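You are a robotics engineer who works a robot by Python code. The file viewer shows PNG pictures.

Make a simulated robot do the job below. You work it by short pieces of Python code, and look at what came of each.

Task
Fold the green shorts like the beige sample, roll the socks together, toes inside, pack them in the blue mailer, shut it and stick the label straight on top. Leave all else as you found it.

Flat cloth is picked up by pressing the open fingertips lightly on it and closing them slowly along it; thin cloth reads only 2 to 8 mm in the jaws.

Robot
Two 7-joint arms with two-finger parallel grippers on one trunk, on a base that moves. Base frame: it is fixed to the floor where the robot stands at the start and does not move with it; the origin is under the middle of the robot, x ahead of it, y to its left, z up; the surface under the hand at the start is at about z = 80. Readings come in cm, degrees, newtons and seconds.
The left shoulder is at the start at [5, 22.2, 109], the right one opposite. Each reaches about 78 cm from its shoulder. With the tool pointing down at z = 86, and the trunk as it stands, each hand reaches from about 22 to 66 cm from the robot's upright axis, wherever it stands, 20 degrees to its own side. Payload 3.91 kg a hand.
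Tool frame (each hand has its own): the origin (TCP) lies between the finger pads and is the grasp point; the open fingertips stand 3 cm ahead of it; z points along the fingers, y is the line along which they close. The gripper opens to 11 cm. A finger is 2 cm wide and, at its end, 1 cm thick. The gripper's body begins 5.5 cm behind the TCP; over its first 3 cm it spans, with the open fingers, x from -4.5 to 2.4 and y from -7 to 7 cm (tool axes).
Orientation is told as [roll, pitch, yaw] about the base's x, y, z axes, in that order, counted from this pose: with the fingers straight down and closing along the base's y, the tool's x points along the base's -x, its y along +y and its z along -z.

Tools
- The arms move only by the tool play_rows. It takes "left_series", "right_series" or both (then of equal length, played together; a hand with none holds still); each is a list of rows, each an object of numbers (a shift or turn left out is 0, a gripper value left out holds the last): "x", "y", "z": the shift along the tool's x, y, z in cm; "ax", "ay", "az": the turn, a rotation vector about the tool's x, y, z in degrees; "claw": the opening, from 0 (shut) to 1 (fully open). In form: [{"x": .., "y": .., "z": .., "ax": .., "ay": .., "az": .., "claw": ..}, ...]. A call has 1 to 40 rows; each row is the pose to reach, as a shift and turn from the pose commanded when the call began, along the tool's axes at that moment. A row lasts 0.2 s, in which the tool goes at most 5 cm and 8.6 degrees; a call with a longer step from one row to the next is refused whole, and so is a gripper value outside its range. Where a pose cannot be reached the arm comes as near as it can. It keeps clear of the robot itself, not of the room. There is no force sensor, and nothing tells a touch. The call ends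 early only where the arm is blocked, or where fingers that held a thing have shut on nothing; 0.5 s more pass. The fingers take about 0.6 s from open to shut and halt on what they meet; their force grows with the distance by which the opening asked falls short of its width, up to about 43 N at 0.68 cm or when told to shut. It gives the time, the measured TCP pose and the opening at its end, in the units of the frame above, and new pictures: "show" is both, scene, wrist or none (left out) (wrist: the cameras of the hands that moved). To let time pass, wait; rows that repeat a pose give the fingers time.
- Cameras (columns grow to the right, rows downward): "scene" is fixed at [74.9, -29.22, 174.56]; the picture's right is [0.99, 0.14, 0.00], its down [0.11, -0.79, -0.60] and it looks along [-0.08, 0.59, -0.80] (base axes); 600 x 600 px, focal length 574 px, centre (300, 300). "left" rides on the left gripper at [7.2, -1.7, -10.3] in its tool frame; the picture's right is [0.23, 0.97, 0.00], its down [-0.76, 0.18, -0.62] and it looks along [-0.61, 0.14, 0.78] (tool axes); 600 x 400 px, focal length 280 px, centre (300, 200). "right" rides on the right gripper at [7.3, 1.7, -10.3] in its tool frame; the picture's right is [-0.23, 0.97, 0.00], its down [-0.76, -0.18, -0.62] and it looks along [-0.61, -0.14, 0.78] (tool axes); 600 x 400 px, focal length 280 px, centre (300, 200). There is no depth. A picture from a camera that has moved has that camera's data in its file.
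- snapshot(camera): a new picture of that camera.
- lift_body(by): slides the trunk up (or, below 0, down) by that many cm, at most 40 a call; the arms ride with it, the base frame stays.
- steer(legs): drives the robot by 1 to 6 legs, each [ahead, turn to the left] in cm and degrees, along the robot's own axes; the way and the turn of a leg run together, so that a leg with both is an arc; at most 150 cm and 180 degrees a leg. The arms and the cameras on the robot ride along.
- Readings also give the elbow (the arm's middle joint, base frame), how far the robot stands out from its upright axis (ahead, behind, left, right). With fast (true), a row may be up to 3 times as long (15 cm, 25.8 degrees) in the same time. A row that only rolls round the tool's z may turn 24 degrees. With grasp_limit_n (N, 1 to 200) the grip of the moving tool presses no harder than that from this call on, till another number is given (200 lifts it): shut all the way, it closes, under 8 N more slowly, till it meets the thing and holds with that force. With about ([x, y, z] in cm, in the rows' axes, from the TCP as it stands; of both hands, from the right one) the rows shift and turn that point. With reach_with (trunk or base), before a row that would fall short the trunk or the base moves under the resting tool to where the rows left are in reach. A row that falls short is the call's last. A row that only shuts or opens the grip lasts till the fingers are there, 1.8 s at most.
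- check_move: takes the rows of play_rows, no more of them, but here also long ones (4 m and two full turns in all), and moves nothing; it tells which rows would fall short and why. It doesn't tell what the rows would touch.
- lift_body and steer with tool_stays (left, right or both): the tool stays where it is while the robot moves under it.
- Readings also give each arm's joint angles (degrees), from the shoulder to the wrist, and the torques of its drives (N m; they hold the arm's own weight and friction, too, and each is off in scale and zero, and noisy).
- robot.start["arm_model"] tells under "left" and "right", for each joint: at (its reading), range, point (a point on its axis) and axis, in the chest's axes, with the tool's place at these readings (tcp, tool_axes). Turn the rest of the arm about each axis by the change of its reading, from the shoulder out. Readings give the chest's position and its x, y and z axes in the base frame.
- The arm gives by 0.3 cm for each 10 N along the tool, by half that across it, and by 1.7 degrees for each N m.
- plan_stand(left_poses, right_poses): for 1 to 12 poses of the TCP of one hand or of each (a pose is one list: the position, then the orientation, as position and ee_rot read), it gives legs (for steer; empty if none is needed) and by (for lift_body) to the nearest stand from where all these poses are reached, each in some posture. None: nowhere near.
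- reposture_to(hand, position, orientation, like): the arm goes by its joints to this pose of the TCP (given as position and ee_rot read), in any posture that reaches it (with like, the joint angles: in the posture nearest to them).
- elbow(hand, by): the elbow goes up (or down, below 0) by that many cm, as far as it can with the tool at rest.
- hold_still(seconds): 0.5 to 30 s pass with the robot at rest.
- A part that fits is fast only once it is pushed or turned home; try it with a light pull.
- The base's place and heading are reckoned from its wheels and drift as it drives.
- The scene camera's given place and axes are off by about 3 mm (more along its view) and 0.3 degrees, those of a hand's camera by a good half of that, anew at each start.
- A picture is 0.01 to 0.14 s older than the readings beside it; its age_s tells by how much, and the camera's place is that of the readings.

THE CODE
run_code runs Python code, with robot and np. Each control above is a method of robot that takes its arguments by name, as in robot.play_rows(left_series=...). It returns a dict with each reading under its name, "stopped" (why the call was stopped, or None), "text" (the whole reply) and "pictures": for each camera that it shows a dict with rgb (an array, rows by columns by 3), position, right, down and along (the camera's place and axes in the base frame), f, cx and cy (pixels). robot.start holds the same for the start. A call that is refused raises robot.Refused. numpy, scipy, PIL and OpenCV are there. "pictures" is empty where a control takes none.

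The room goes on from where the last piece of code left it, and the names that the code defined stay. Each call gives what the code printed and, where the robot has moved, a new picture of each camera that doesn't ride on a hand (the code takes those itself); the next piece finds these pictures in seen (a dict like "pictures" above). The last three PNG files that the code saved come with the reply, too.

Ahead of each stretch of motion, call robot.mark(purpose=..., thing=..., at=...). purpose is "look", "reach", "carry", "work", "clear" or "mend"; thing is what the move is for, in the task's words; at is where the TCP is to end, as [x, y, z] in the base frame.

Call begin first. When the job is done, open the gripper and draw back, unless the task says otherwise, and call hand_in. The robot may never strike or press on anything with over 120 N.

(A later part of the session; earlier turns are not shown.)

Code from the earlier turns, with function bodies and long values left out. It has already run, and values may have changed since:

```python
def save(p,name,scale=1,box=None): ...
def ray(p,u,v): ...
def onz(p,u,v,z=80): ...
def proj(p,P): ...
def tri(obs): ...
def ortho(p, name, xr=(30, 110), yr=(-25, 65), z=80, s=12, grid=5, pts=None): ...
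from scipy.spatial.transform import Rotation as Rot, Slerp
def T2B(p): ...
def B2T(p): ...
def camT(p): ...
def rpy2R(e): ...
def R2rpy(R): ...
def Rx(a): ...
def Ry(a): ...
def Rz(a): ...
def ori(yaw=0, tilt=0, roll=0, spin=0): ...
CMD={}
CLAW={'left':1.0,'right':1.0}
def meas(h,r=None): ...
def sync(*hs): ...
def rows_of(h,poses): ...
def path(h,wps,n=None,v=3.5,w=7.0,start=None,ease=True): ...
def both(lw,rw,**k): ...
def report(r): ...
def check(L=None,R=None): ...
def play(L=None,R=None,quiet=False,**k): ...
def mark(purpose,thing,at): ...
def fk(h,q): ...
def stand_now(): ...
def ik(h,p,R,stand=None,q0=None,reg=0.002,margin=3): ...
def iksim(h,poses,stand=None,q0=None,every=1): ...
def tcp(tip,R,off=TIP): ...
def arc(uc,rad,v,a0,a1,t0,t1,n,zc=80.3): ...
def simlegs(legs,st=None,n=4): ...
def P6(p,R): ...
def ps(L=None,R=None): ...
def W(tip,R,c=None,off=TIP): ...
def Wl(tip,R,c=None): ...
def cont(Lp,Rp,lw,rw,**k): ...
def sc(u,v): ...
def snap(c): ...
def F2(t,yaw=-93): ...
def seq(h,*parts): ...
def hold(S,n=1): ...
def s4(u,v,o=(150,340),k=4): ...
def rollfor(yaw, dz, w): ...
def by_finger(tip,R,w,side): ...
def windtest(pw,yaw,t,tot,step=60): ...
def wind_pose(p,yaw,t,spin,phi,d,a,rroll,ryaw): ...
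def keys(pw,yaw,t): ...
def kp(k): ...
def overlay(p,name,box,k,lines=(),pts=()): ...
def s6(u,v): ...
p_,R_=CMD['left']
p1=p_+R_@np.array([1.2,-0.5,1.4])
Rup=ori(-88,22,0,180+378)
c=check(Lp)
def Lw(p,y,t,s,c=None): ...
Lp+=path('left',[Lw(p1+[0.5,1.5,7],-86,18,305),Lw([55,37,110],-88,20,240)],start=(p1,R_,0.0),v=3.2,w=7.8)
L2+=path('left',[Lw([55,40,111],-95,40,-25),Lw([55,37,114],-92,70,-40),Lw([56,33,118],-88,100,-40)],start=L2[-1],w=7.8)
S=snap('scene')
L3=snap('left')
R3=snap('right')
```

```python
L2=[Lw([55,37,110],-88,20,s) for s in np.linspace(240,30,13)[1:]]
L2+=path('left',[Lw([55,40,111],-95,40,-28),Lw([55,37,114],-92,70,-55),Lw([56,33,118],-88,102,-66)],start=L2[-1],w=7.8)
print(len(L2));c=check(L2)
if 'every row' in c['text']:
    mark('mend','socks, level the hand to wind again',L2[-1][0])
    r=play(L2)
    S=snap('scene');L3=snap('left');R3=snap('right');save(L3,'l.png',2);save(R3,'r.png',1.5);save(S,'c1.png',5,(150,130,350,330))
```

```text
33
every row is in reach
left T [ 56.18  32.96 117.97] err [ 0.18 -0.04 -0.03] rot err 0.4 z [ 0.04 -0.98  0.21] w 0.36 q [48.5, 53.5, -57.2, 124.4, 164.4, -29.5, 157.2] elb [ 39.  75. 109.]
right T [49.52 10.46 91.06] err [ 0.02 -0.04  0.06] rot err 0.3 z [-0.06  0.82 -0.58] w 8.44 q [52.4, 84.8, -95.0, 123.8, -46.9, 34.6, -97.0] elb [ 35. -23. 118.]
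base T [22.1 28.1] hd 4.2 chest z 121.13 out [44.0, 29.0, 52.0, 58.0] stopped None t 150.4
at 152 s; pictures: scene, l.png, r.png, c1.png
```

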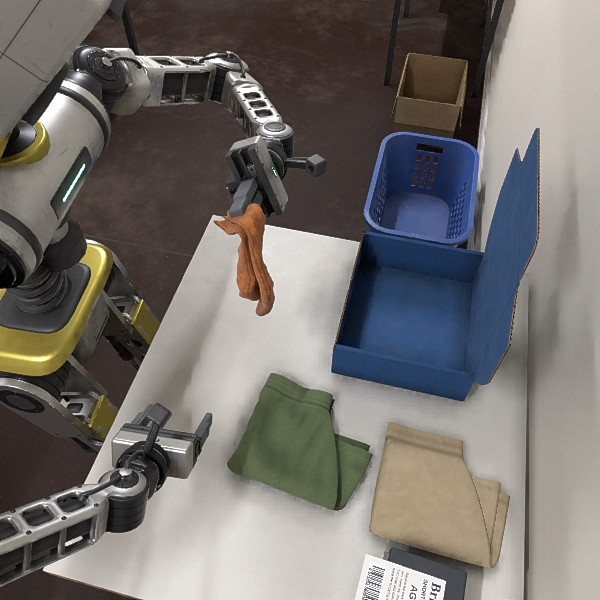

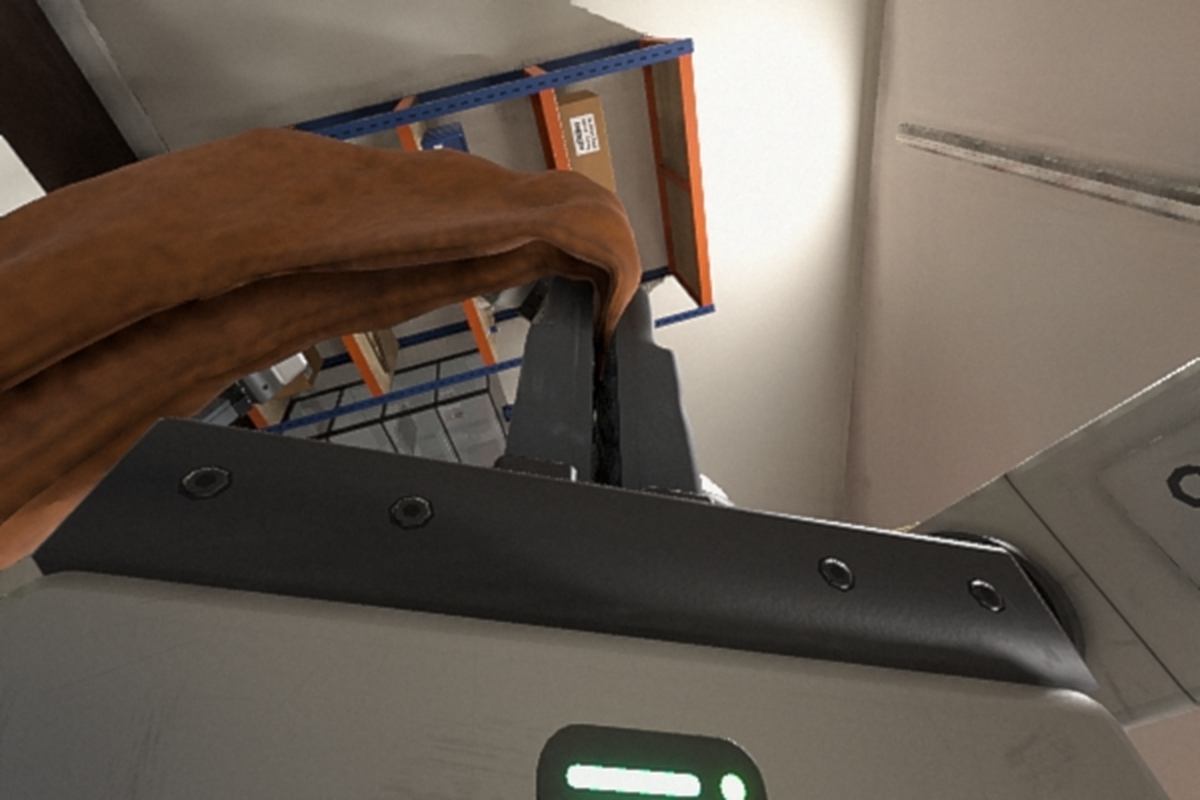

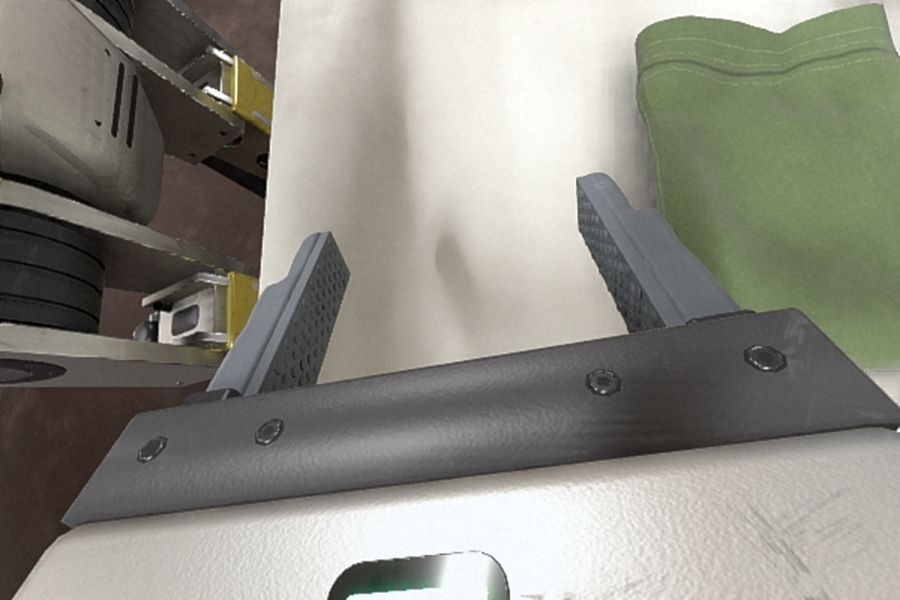

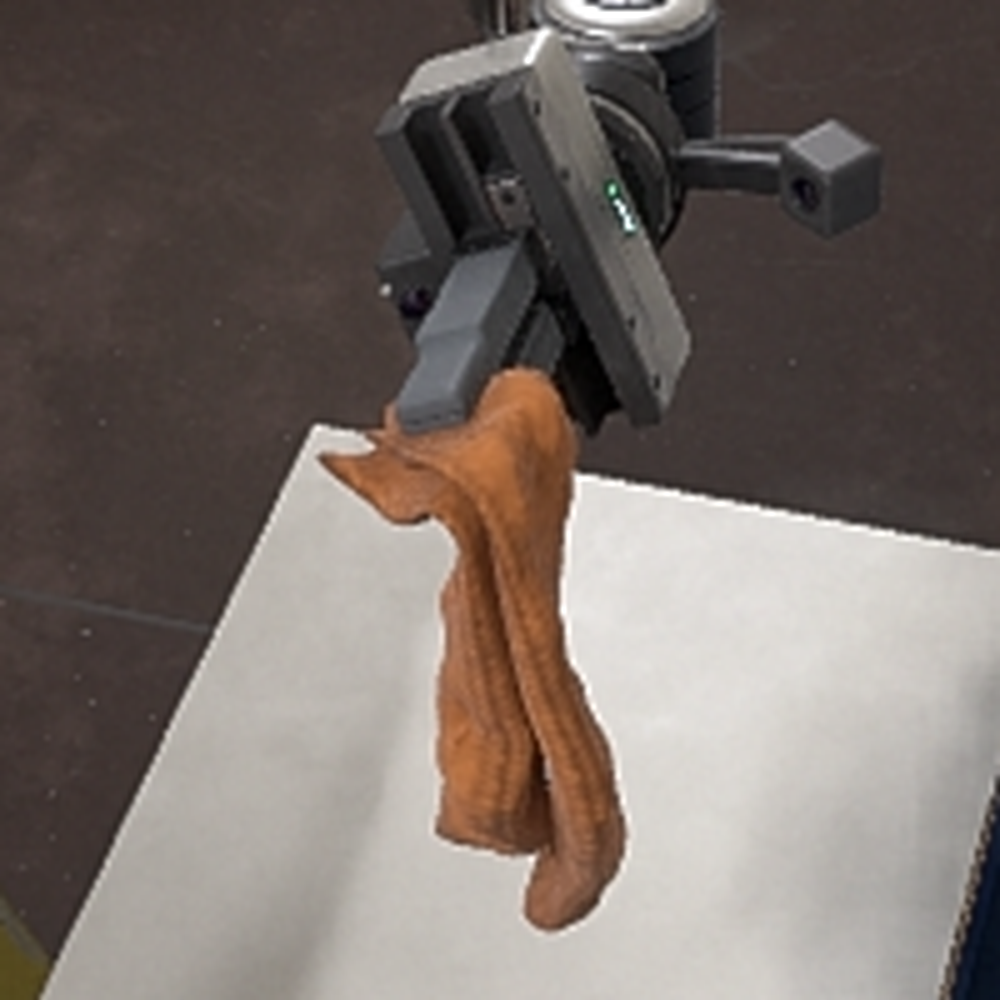

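```python
RRc=ori(-90,-102,0)
print(np.round(RRc,2))
Rp=path('right',[(np.array([57.5,19,99]),RRc,7/11)])
c=check(R=Rp);iksim('right',Rp,every=4)
if 'every row' in c['text']:
    mark('reach','both socks, hanging cuffs',Rp[-1][0])
    r=play(R=Rp)
    S=snap('scene');L3=snap('left');R3=snap('right');save(L3,'l.png',1.5);save(R3,'r.png',2);save(S,'c1.png',5,(150,160,350,360))
```

```text
[[ 0.    1.   -0.  ]
 [-0.21  0.    0.98]
 [ 0.98  0.    0.21]]
every row is in reach
right 0 [49.8 10.8 91.3] [  52   84  -95  123  -43   35 -100] 0.0 0.0 elb [ 35. -23. 118.] wr [ 51.  -5. 102.]
right 4 [54.1 15.3 95.6] [  43   74  -85  113   -8   44 -127] 0.0 0.0 elb [ 38. -21. 114.] wr [55. -3. 98.]
right 8 [57.5 19.  99. ] [  38   62  -78  104    8   54 -137] 0.0 0.0 elb [ 41. -18. 109.] wr [58.  0. 95.]
left T [ 56.16  32.97 117.96] err [ 0.16 -0.03 -0.04] rot err 0.4 z [ 0.04 -0.98  0.21] w 0.36 q [48.4, 53.5, -57.2, 124.4, 164.3, -29.5, 157.0] elb [ 39.  75. 109.]
right T [57.46 19.02 99.09] err [-0.04  0.02  0.09] rot err 0.5 z [-0.01  0.98  0.21] w 7.06 q [39.8, 62.1, -80.3, 103.8, 8.6, 54.2, -137.4] elb [ 41. -18. 109.]
base T [22.1 28.1] hd 4.2 chest z 121.21 out [44.0, 29.0, 52.0, 54.0] stopped None t 154.3
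at 154 s; pictures: scene, l.png, r.png, c1.png
```

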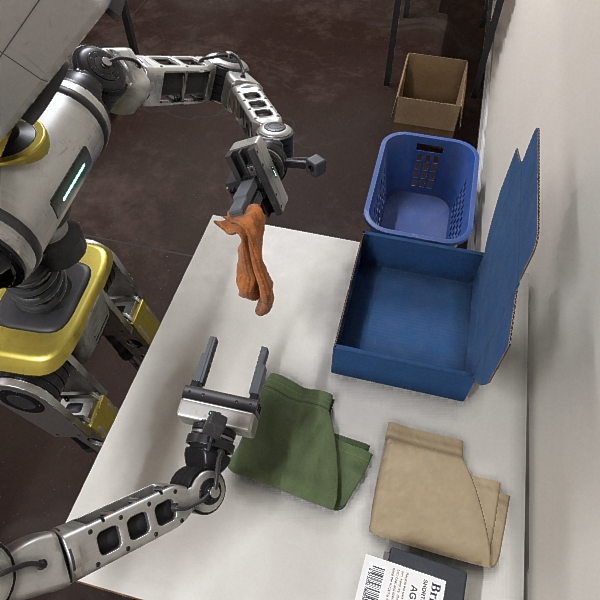

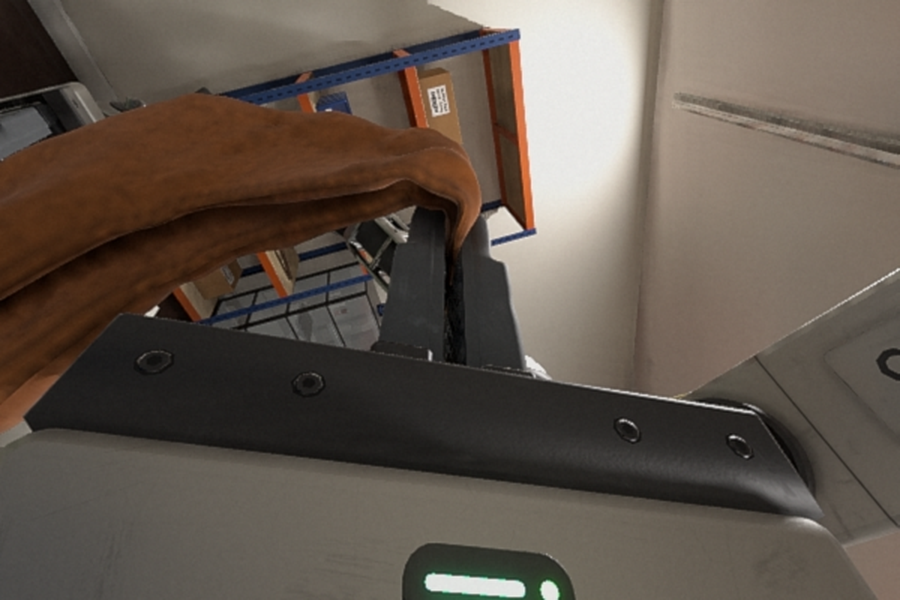

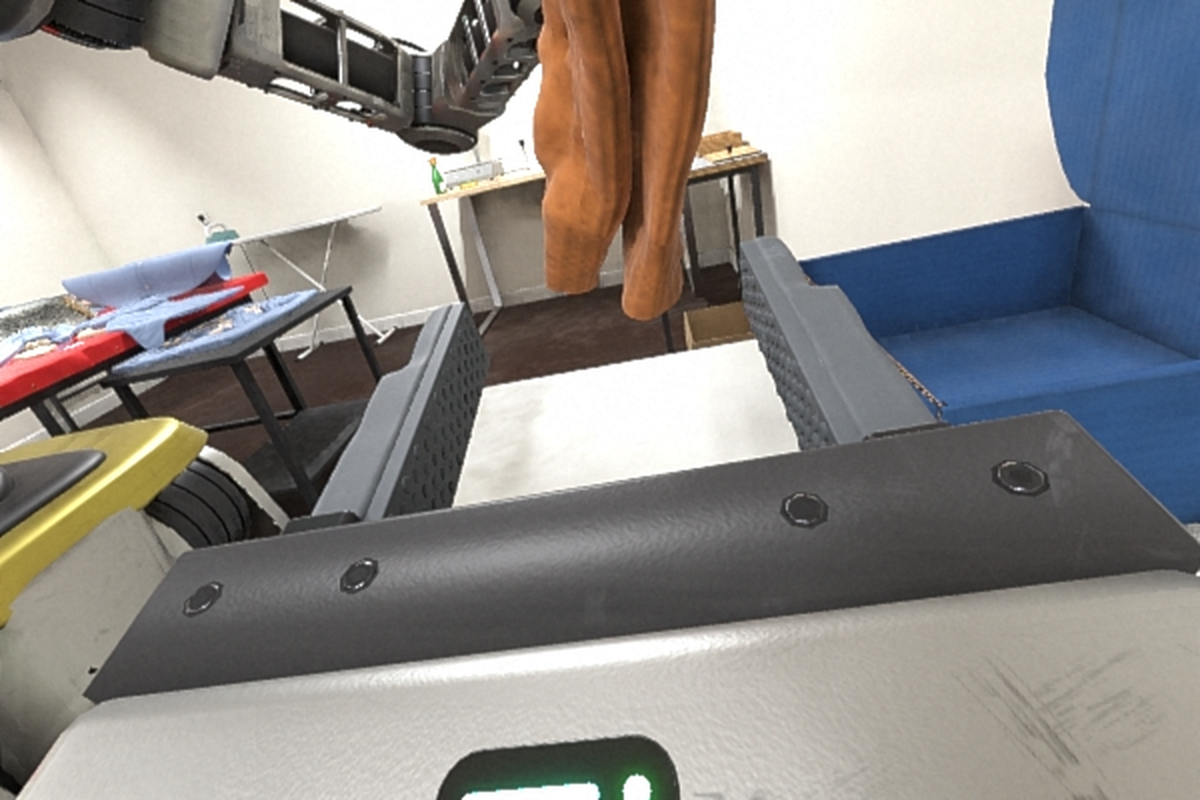

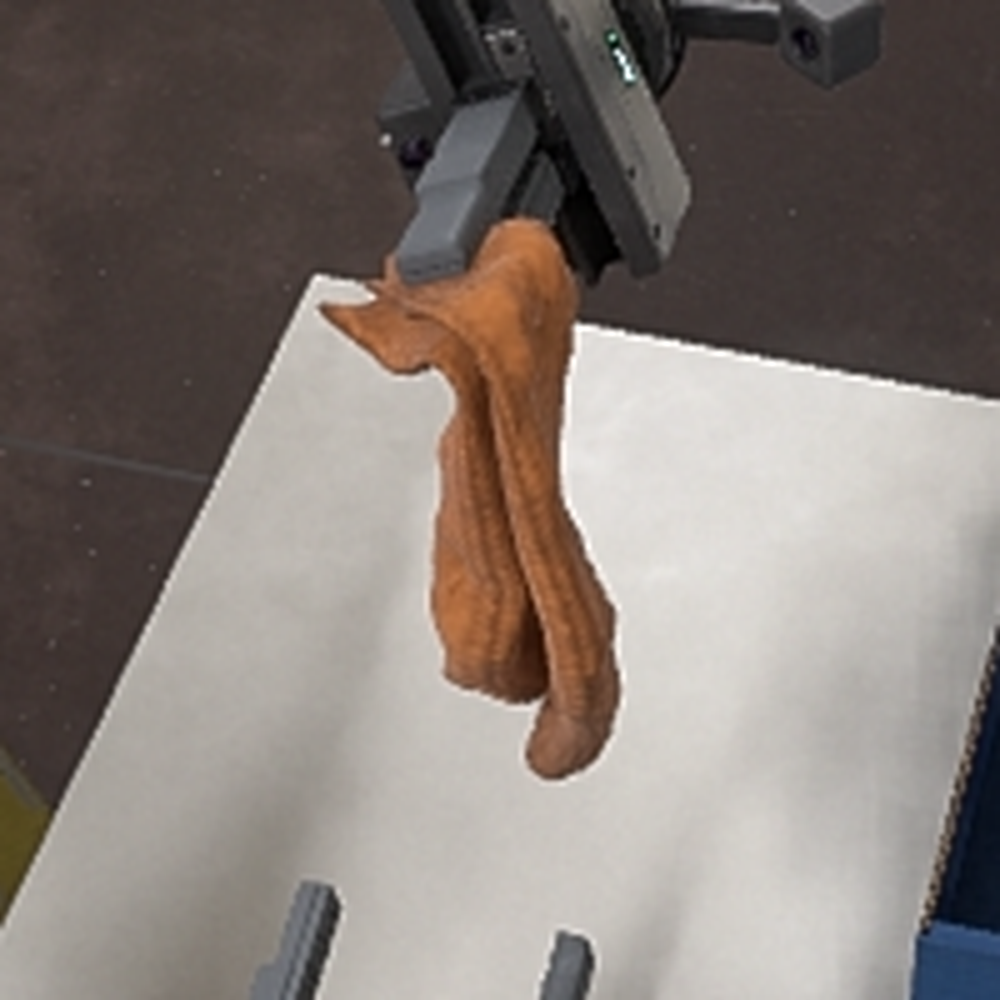

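```python
def s5(u,v): return (150+u/5,160+v/5)
for a,b in [((555,779),(645,319)),((505,702),(572,293)),((447,680),(547,280))]:
    print(tri([(S,*s5(*a)),(R3,b[0]/2,b[1]/2)]))
for a,b in [((618,680),(690,190)),((612,610),(710,80)),((433,600),(535,140))]:
    print('side',tri([(S,*s5(*a)),(R3,b[0]/2,b[1]/2)]))
def windtest2(pw,yaw,t,s0=-66):
    Lq=[Lw(pw,yaw,t,s0+40)]+[Lw(pw,yaw,t,s) for s in range(30,481,50)]
    r=robot.check_move(left_series=rows_of('left',Lq));print(pw,yaw,t,len(Lq),r['text'][:200])
windtest2([56,33,118],-88,102);windtest2([56,33,118],-78,98);windtest2([56,31,116],-74,92);windtest2([56,31,116],-78,92);windtest2([56,31,113],-78,88)
```

```text
(array([58.23482668, 29.97131105, 96.54494754]), [0.02, 0.02])
(array([55.59661681, 31.83557526, 97.70223326]), [0.43, 0.43])
(array([54.22415431, 31.57739341, 98.64160662]), [0.06, 0.06])
side (array([ 60.59030879,  31.03195334, 101.14732145]), [0.3, 0.3])
side (array([ 61.21580919,  30.66778882, 104.90843402]), [0.93, 0.93])
side (array([ 54.99047029,  30.56554236, 104.20600642]), [0.46, 0.46])
[56, 33, 118] -88 102 11 every row is in reach
[56, 33, 118] -78 98 11 left hand would fall short: row 8 (row 8: joint 4 at its end (1 is at the shoulder); short by 0.1 cm and 288.0 degrees; another posture of the arm reaches the last pose; with reach_with the robot look
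[56, 31, 116] -74 92 11 left hand would fall short: row 8 (row 8: joint 4 at its end (1 is at the shoulder); short by 0.2 cm and 304.0 degrees; another posture of the arm reaches the last pose; with reach_with the robot look
[56, 31, 116] -78 92 11 every row is in reach
[56, 31, 113] -78 88 11 every row is in reach
at 154 s; pictures: scene
```

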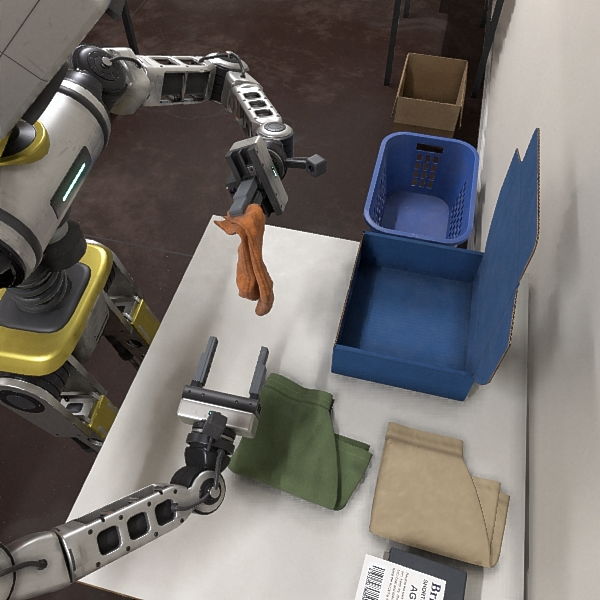

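```python
ps_=snap('scene'); pr=snap('right'); pl=snap('left')
save(ps_,'s.png',2,None); save(pr,'r.png',2,None); save(pl,'l.png',2,None)
print(meas('left')); print(meas('right'))
import inspect
```

```text
(array([ 56.16124216,  32.9710673 , 117.96      ]), array([[ 0.91127201, -0.40992336,  0.0393213 ],
       [ 0.11997124,  0.17292471, -0.97760112],
       [ 0.39394191,  0.89557796,  0.20676046]]))
(array([57.45661721, 19.0200457 , 99.09      ]), array([[-0.00036287,  0.99996152, -0.00876467],
       [-0.20791137,  0.0084977 ,  0.97811076],
       [ 0.9781476 ,  0.00217721,  0.20790029]]))
at 154 s; pictures: s.png, r.png, l.png
```

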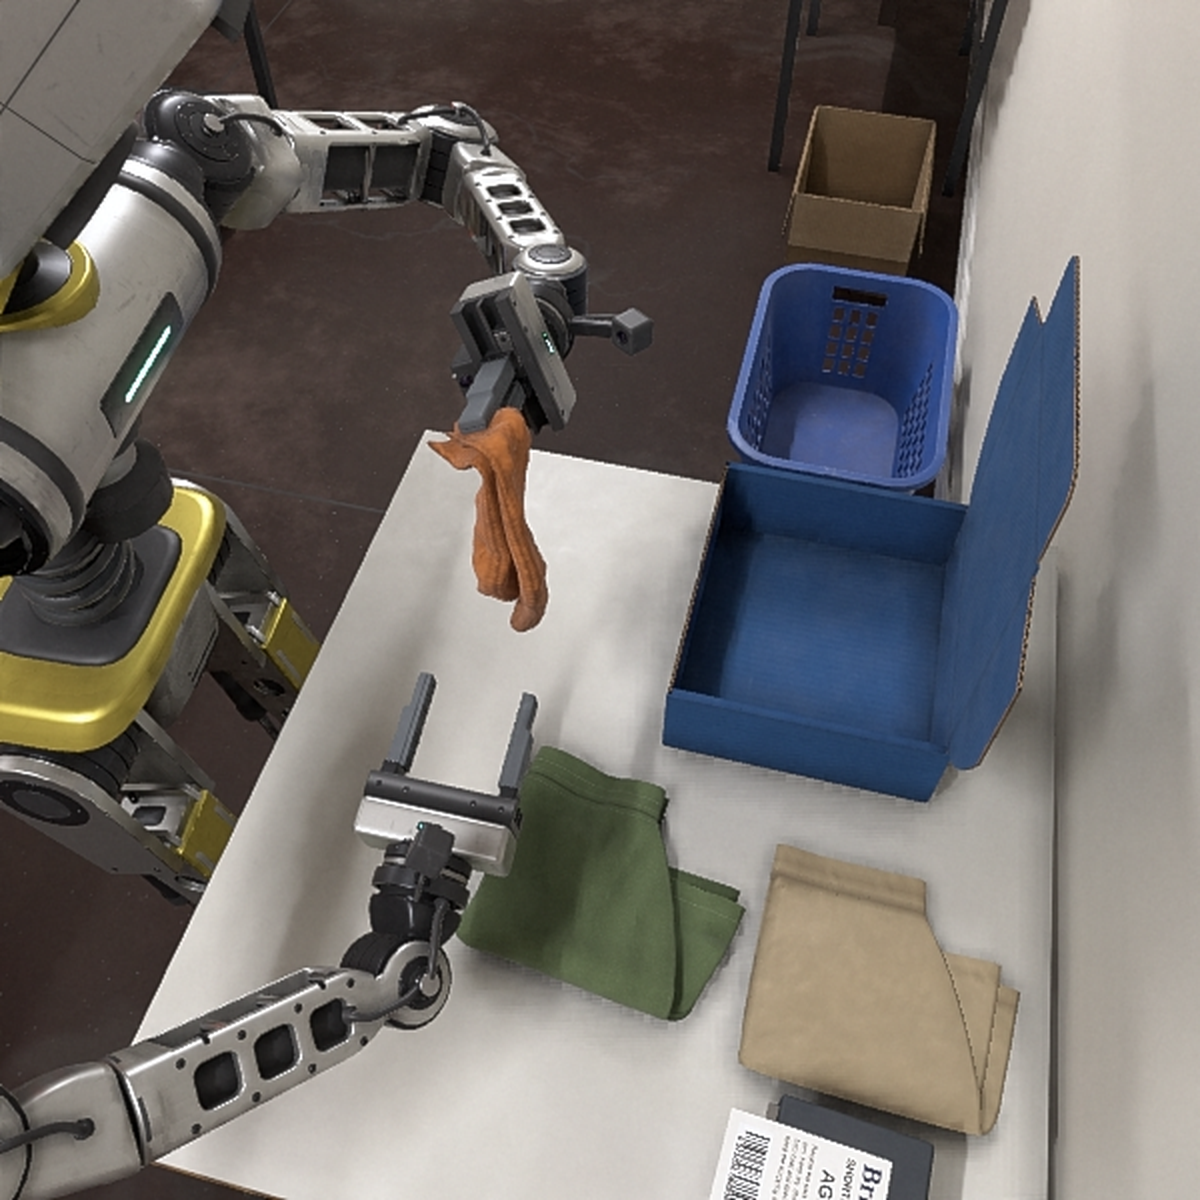

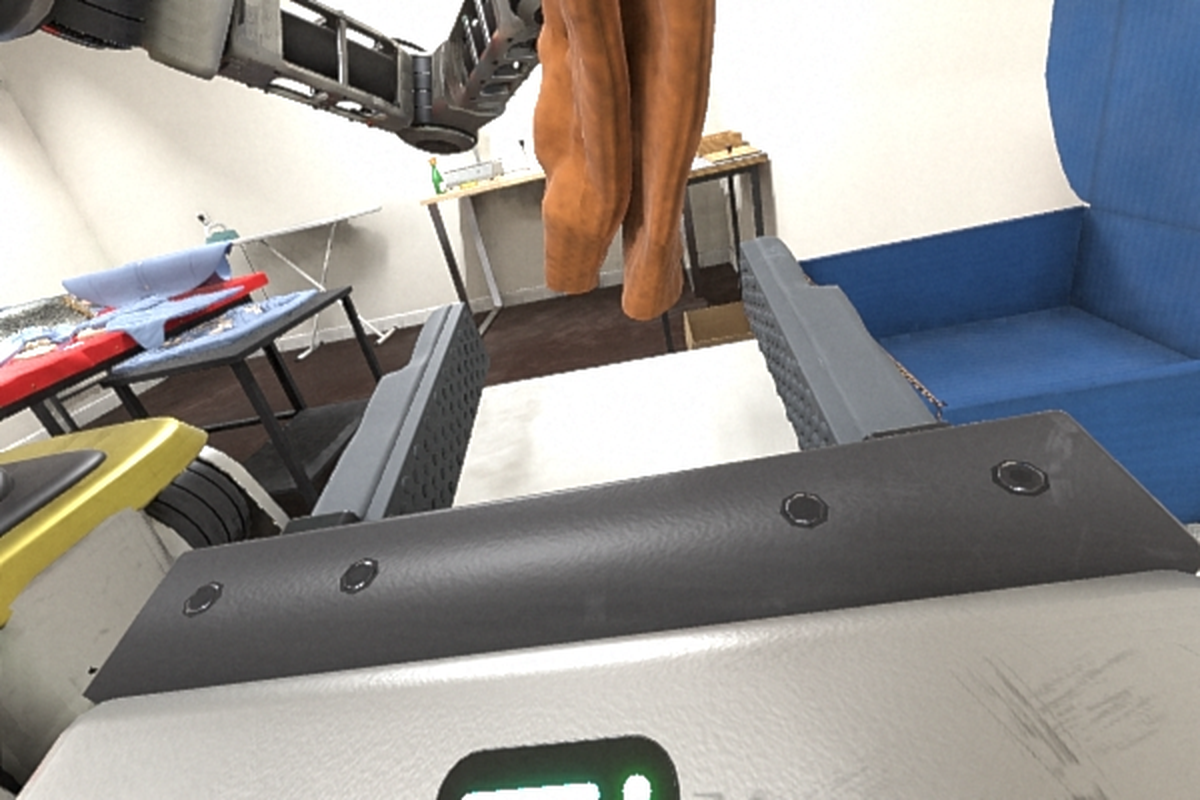

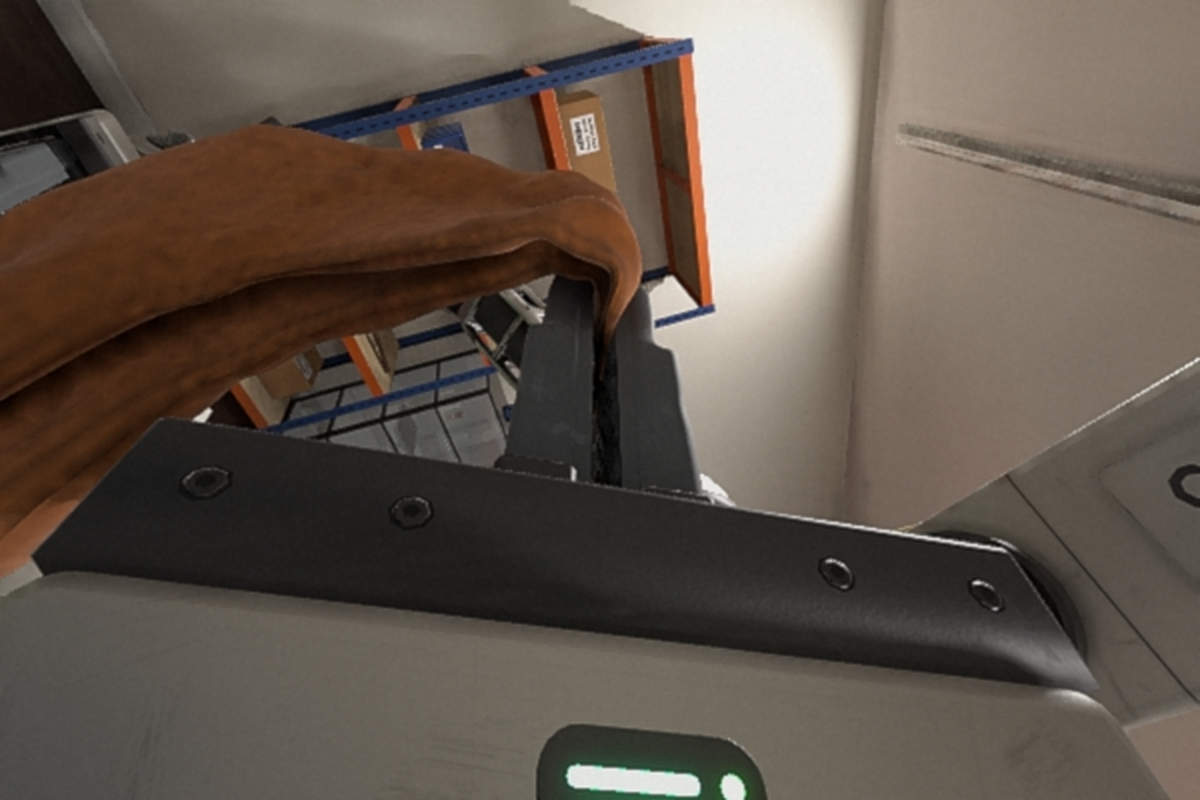

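```python
pts=[((57.3,30,99.2),'30'),((57.3,32,99.6),'32'),((57.3,35,100.2),'35'),((58.2,30,96.5),'a'),((55.5,31.8,97.7),'b'),((56,33,118),'L')]
overlay(ps_,'s.png',(190,170,320,340),7,pts=pts)
overlay(pr,'r.png',(220,0,420,200),5,pts=pts)
overlay(pl,'l.png',(0,0,400,400),3,pts=pts)
print(CMD, CLAW)
```

```text
{'left': (array([ 56.,  33., 118.]), array([[ 0.91003766, -0.41311757,  0.03413686],
       [ 0.11639606,  0.17562617, -0.97755174],
       [ 0.39784847,  0.8935823 ,  0.20791169]])), 'right': (array([57.5, 19. , 99. ]), array([[ 0.        ,  1.        , -0.        ],
       [-0.20791169,  0.        ,  0.9781476 ],
       [ 0.9781476 , -0.        ,  0.20791169]]))} {'left': np.float64(0.0), 'right': np.float64(0.6363636363636364)}
at 154 s; pictures: s.png, r.png, l.png
```

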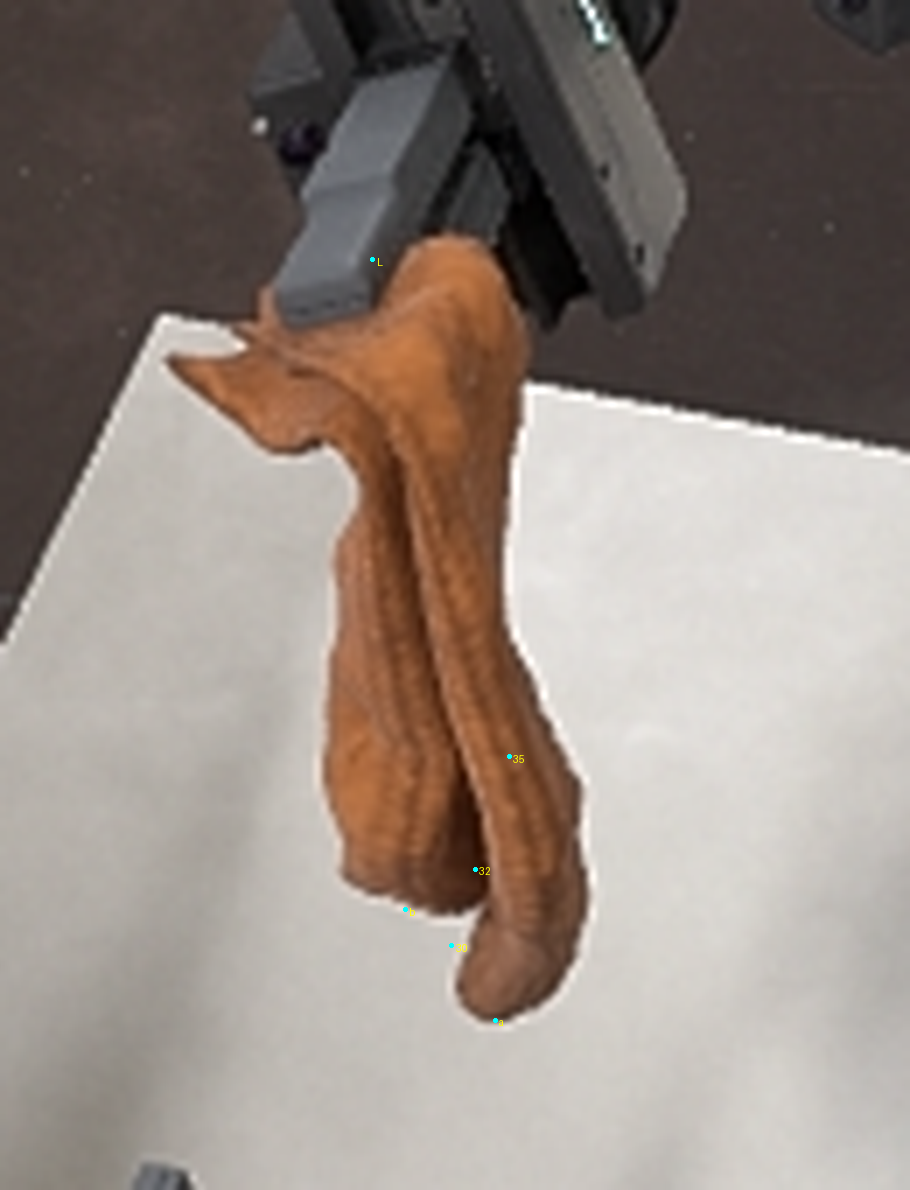

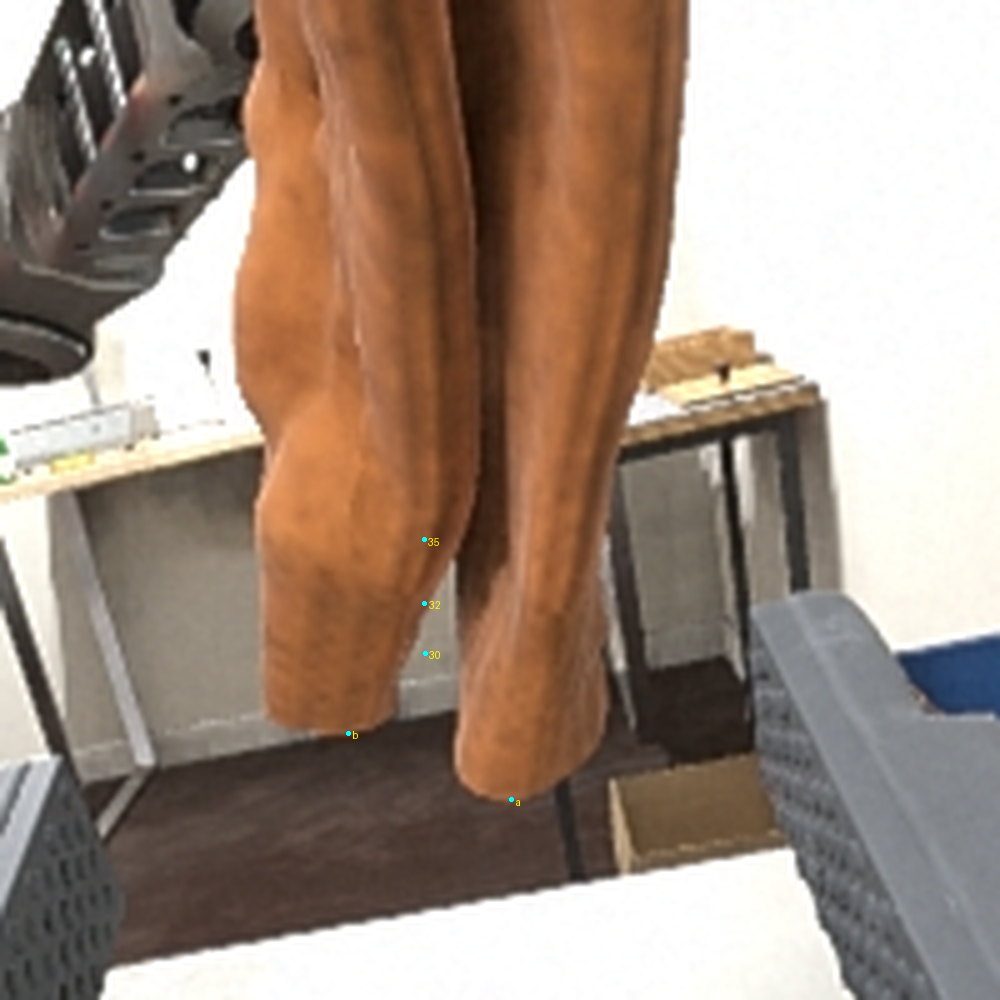

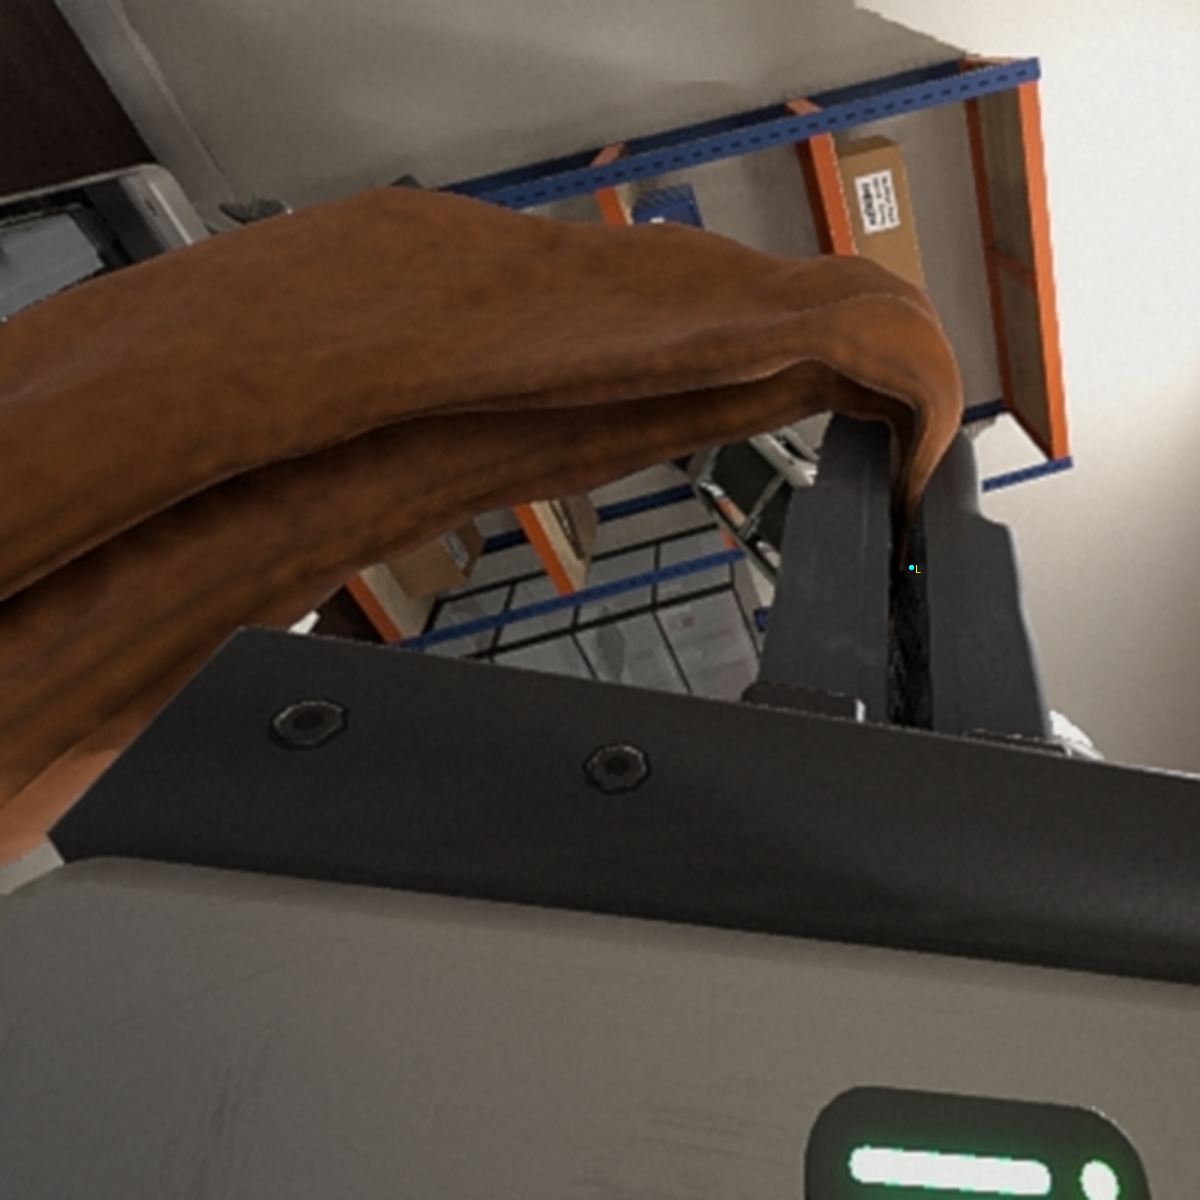

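```python
RRc=ori(-90,-102,0)
mark('reach','sock cuffs',[57.3,32.5,100.3])
Rp=seq('right',([([57.5,26,99.5],RRc,0.8),([57.4,32.5,100.3],RRc,0.8)],dict(n=7)),([([57.3,32.5,100.3],RRc,0.0)],dict(n=6,ease=False)))
r=check(None,Rp)
if 'every row' in r['text']:
    r=play(None,Rp)
    ps_=snap('scene'); pr=snap('right'); pl=snap('left')
    save(ps_,'s.png',6,(160,150,340,370)); save(pr,'r.png',2,None); save(pl,'l.png',2,None)
```

```text
every row is in reach
left T [ 56.16  32.97 117.97] err [ 0.16 -0.03 -0.03] rot err 0.4 z [ 0.04 -0.98  0.21] w 0.36 q [48.5, 53.5, -57.2, 124.4, 164.3, -29.5, 157.1] elb [ 39.  75. 109.]
right T [ 57.23  32.44 100.34] err [-0.07 -0.06  0.04] rot err 0.4 z [-0.01  0.98  0.21] w 0.38 q [42.0, 43.1, -80.4, 105.6, 8.5, 33.2, -139.0] elb [ 46. -11. 104.]
base T [22.1 28.1] hd 4.2 chest z 121.17 out [44.0, 29.0, 52.0, 48.0] stopped None t 158.0
at 158 s; pictures: scene, s.png, r.png, l.png
```

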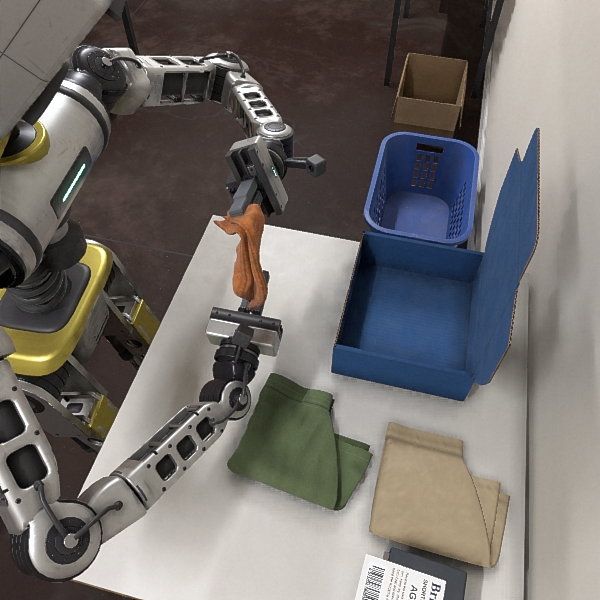

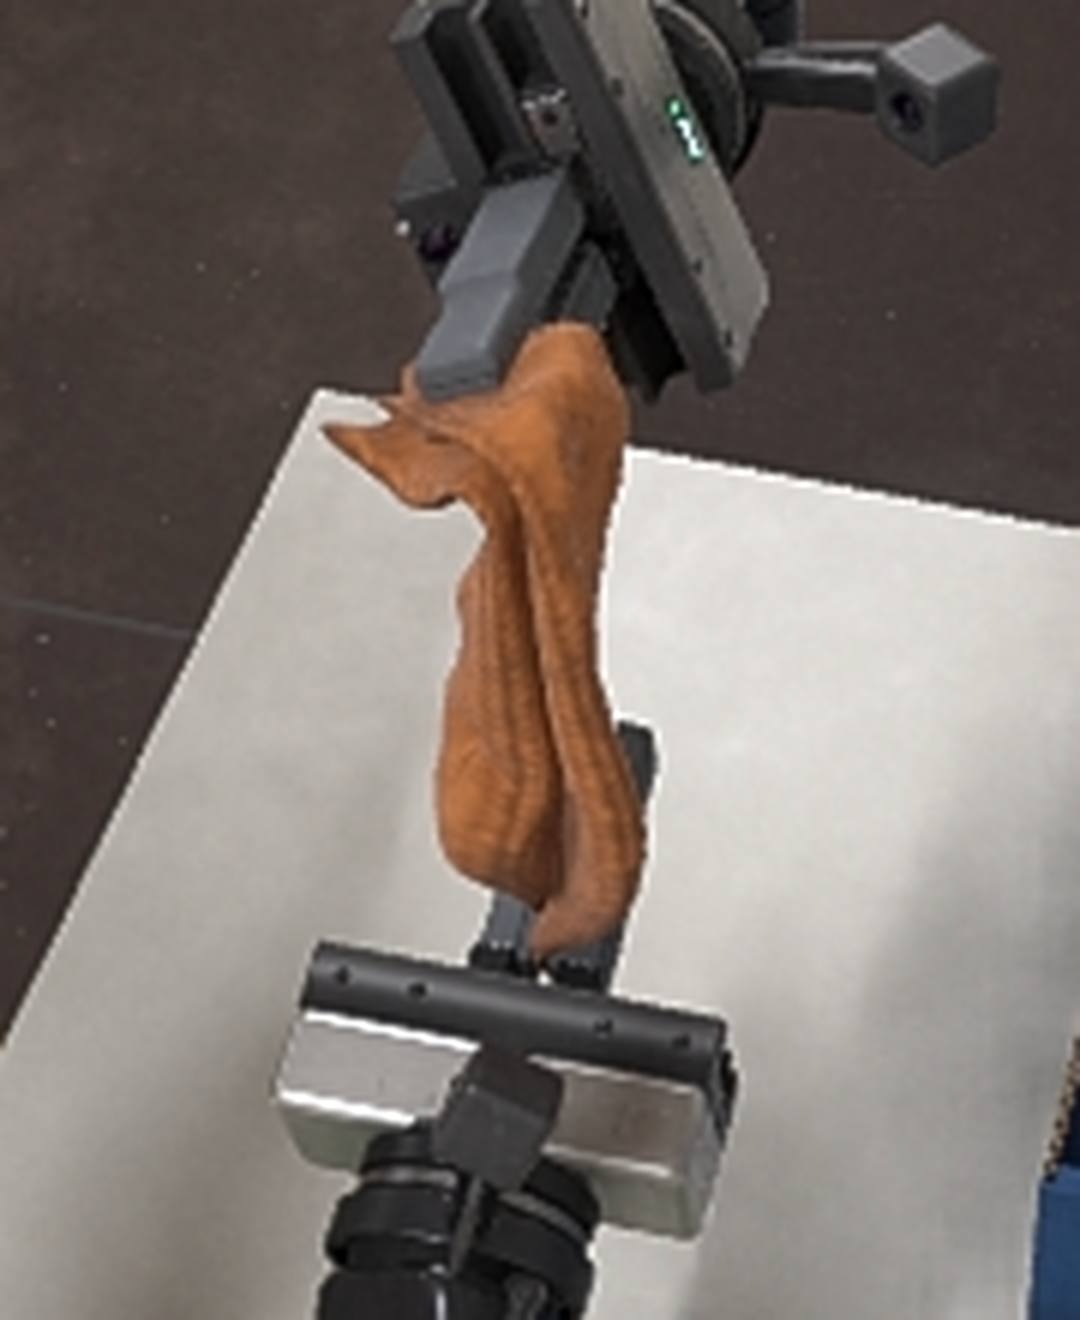

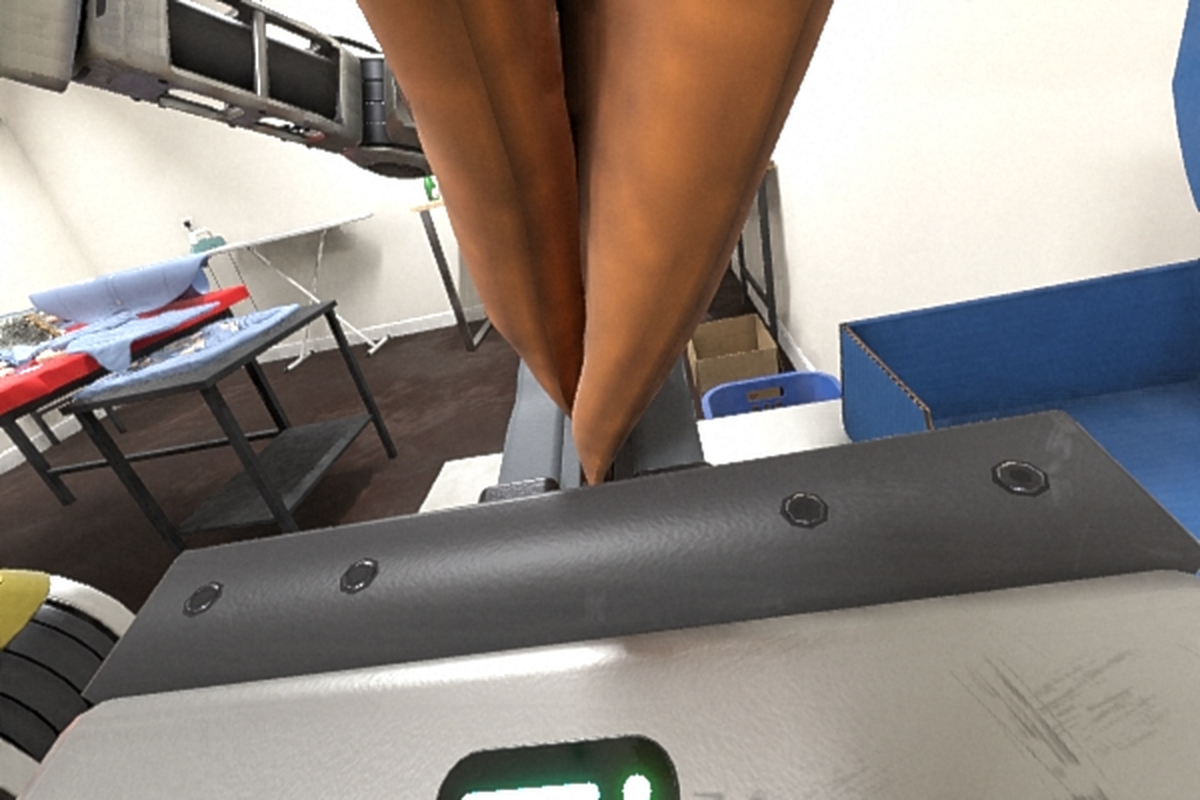

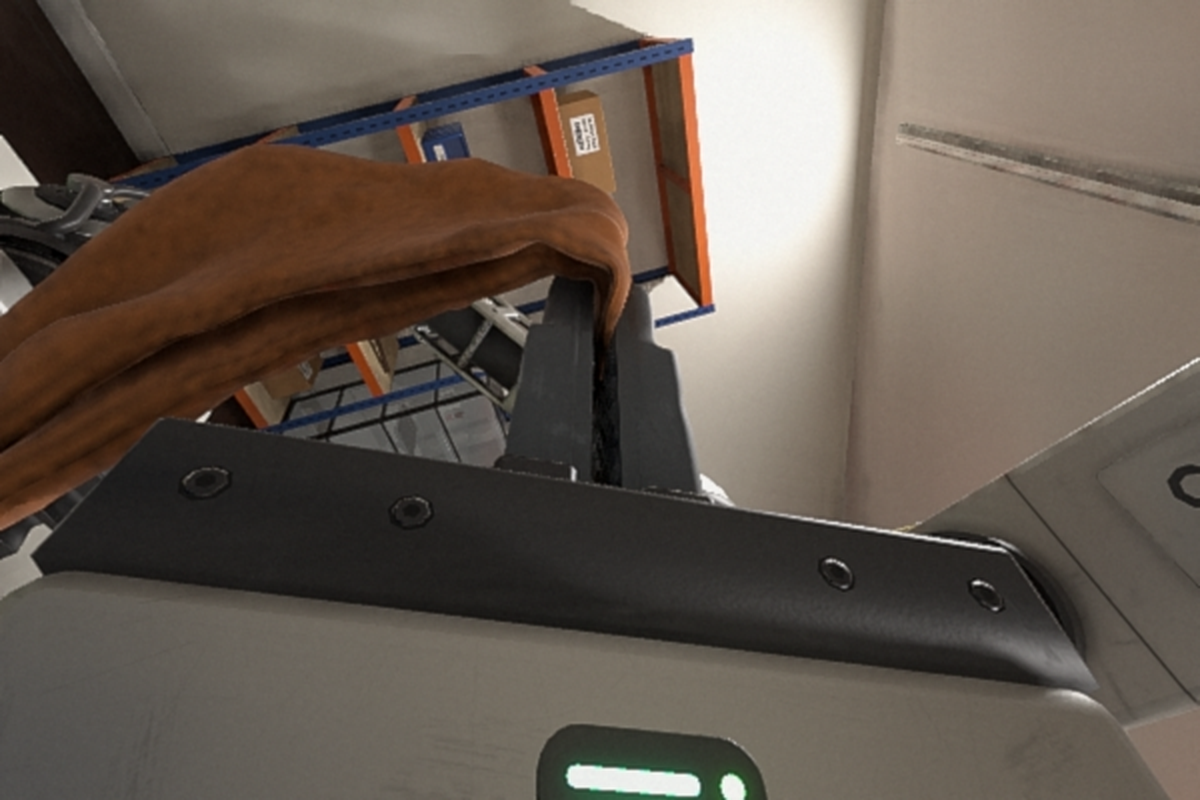

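```python
def wind(s0,s1,pr0,pr1,n,pl0=(56,33,118),pl1=None,y0=-88,y1=None,t0=102,t1=None,Rr0=None,Rr1=None,cr=None):
    pl1=pl0 if pl1 is None else pl1;y1=y0 if y1 is None else y1;t1=t0 if t1 is None else t1
    Rr0=CMD['right'][1] if Rr0 is None else Rr0;Rr1=Rr0 if Rr1 is None else Rr1
    s=np.arange(1,n+1)/n;a=0.15;vm=1/(1-a)
    s=np.where(s<a,vm*s*s/(2*a),np.where(s>1-a,1-vm*(1-s)**2/(2*a),vm*(s-a/2)))
    sl=Slerp([0,1],Rot.from_matrix(np.array([Rr0,Rr1])))
    L=[Lw(np.array(pl0)*(1-k)+np.array(pl1)*k,y0+(y1-y0)*k,t0+(t1-t0)*k,s0+(s1-s0)*k) for k in s]
    R=[(np.array(pr0)*(1-k)+np.array(pr1)*k,sl(np.clip(k,0,1)).as_matrix(),None) for k in s]
    return L,R
mark('work','socks',[56,33,118])
L,R=wind(-66,70,CMD['right'][0],[57.6,34.2,103.0],14)
r=check(L,R)
def look3(box=(160,150,340,370),k=6):
    global ps_,pr,pl
    ps_=snap('scene'); pr=snap('right'); pl=snap('left')
    save(ps_,'s.png',k,box); save(pr,'r.png',2,None); save(pl,'l.png',2,None)
if 'every row' in r['text']:
    r=play(L,R);look3()
```

```text
every row is in reach
left T [ 56.15  33.02 117.98] err [ 0.15  0.02 -0.02] rot err 0.2 z [ 0.04 -0.98  0.21] w 0.36 q [23.8, 31.9, -23.9, 124.3, 120.9, -48.0, 57.4] elb [36. 66. 98.]
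right T [ 57.52  34.19 103.08] err [-0.08 -0.01  0.08] rot err 0.4 z [-0.01  0.98  0.21] w 0.38 q [44.9, 41.4, -79.6, 108.4, 8.7, 28.1, -136.4] elb [ 47. -11. 105.]
base T [22.1 28.1] hd 4.2 chest z 121.15 out [41.0, 29.0, 44.0, 47.0] stopped None t 161.1
at 162 s; pictures: scene, s.png, r.png, l.png
```

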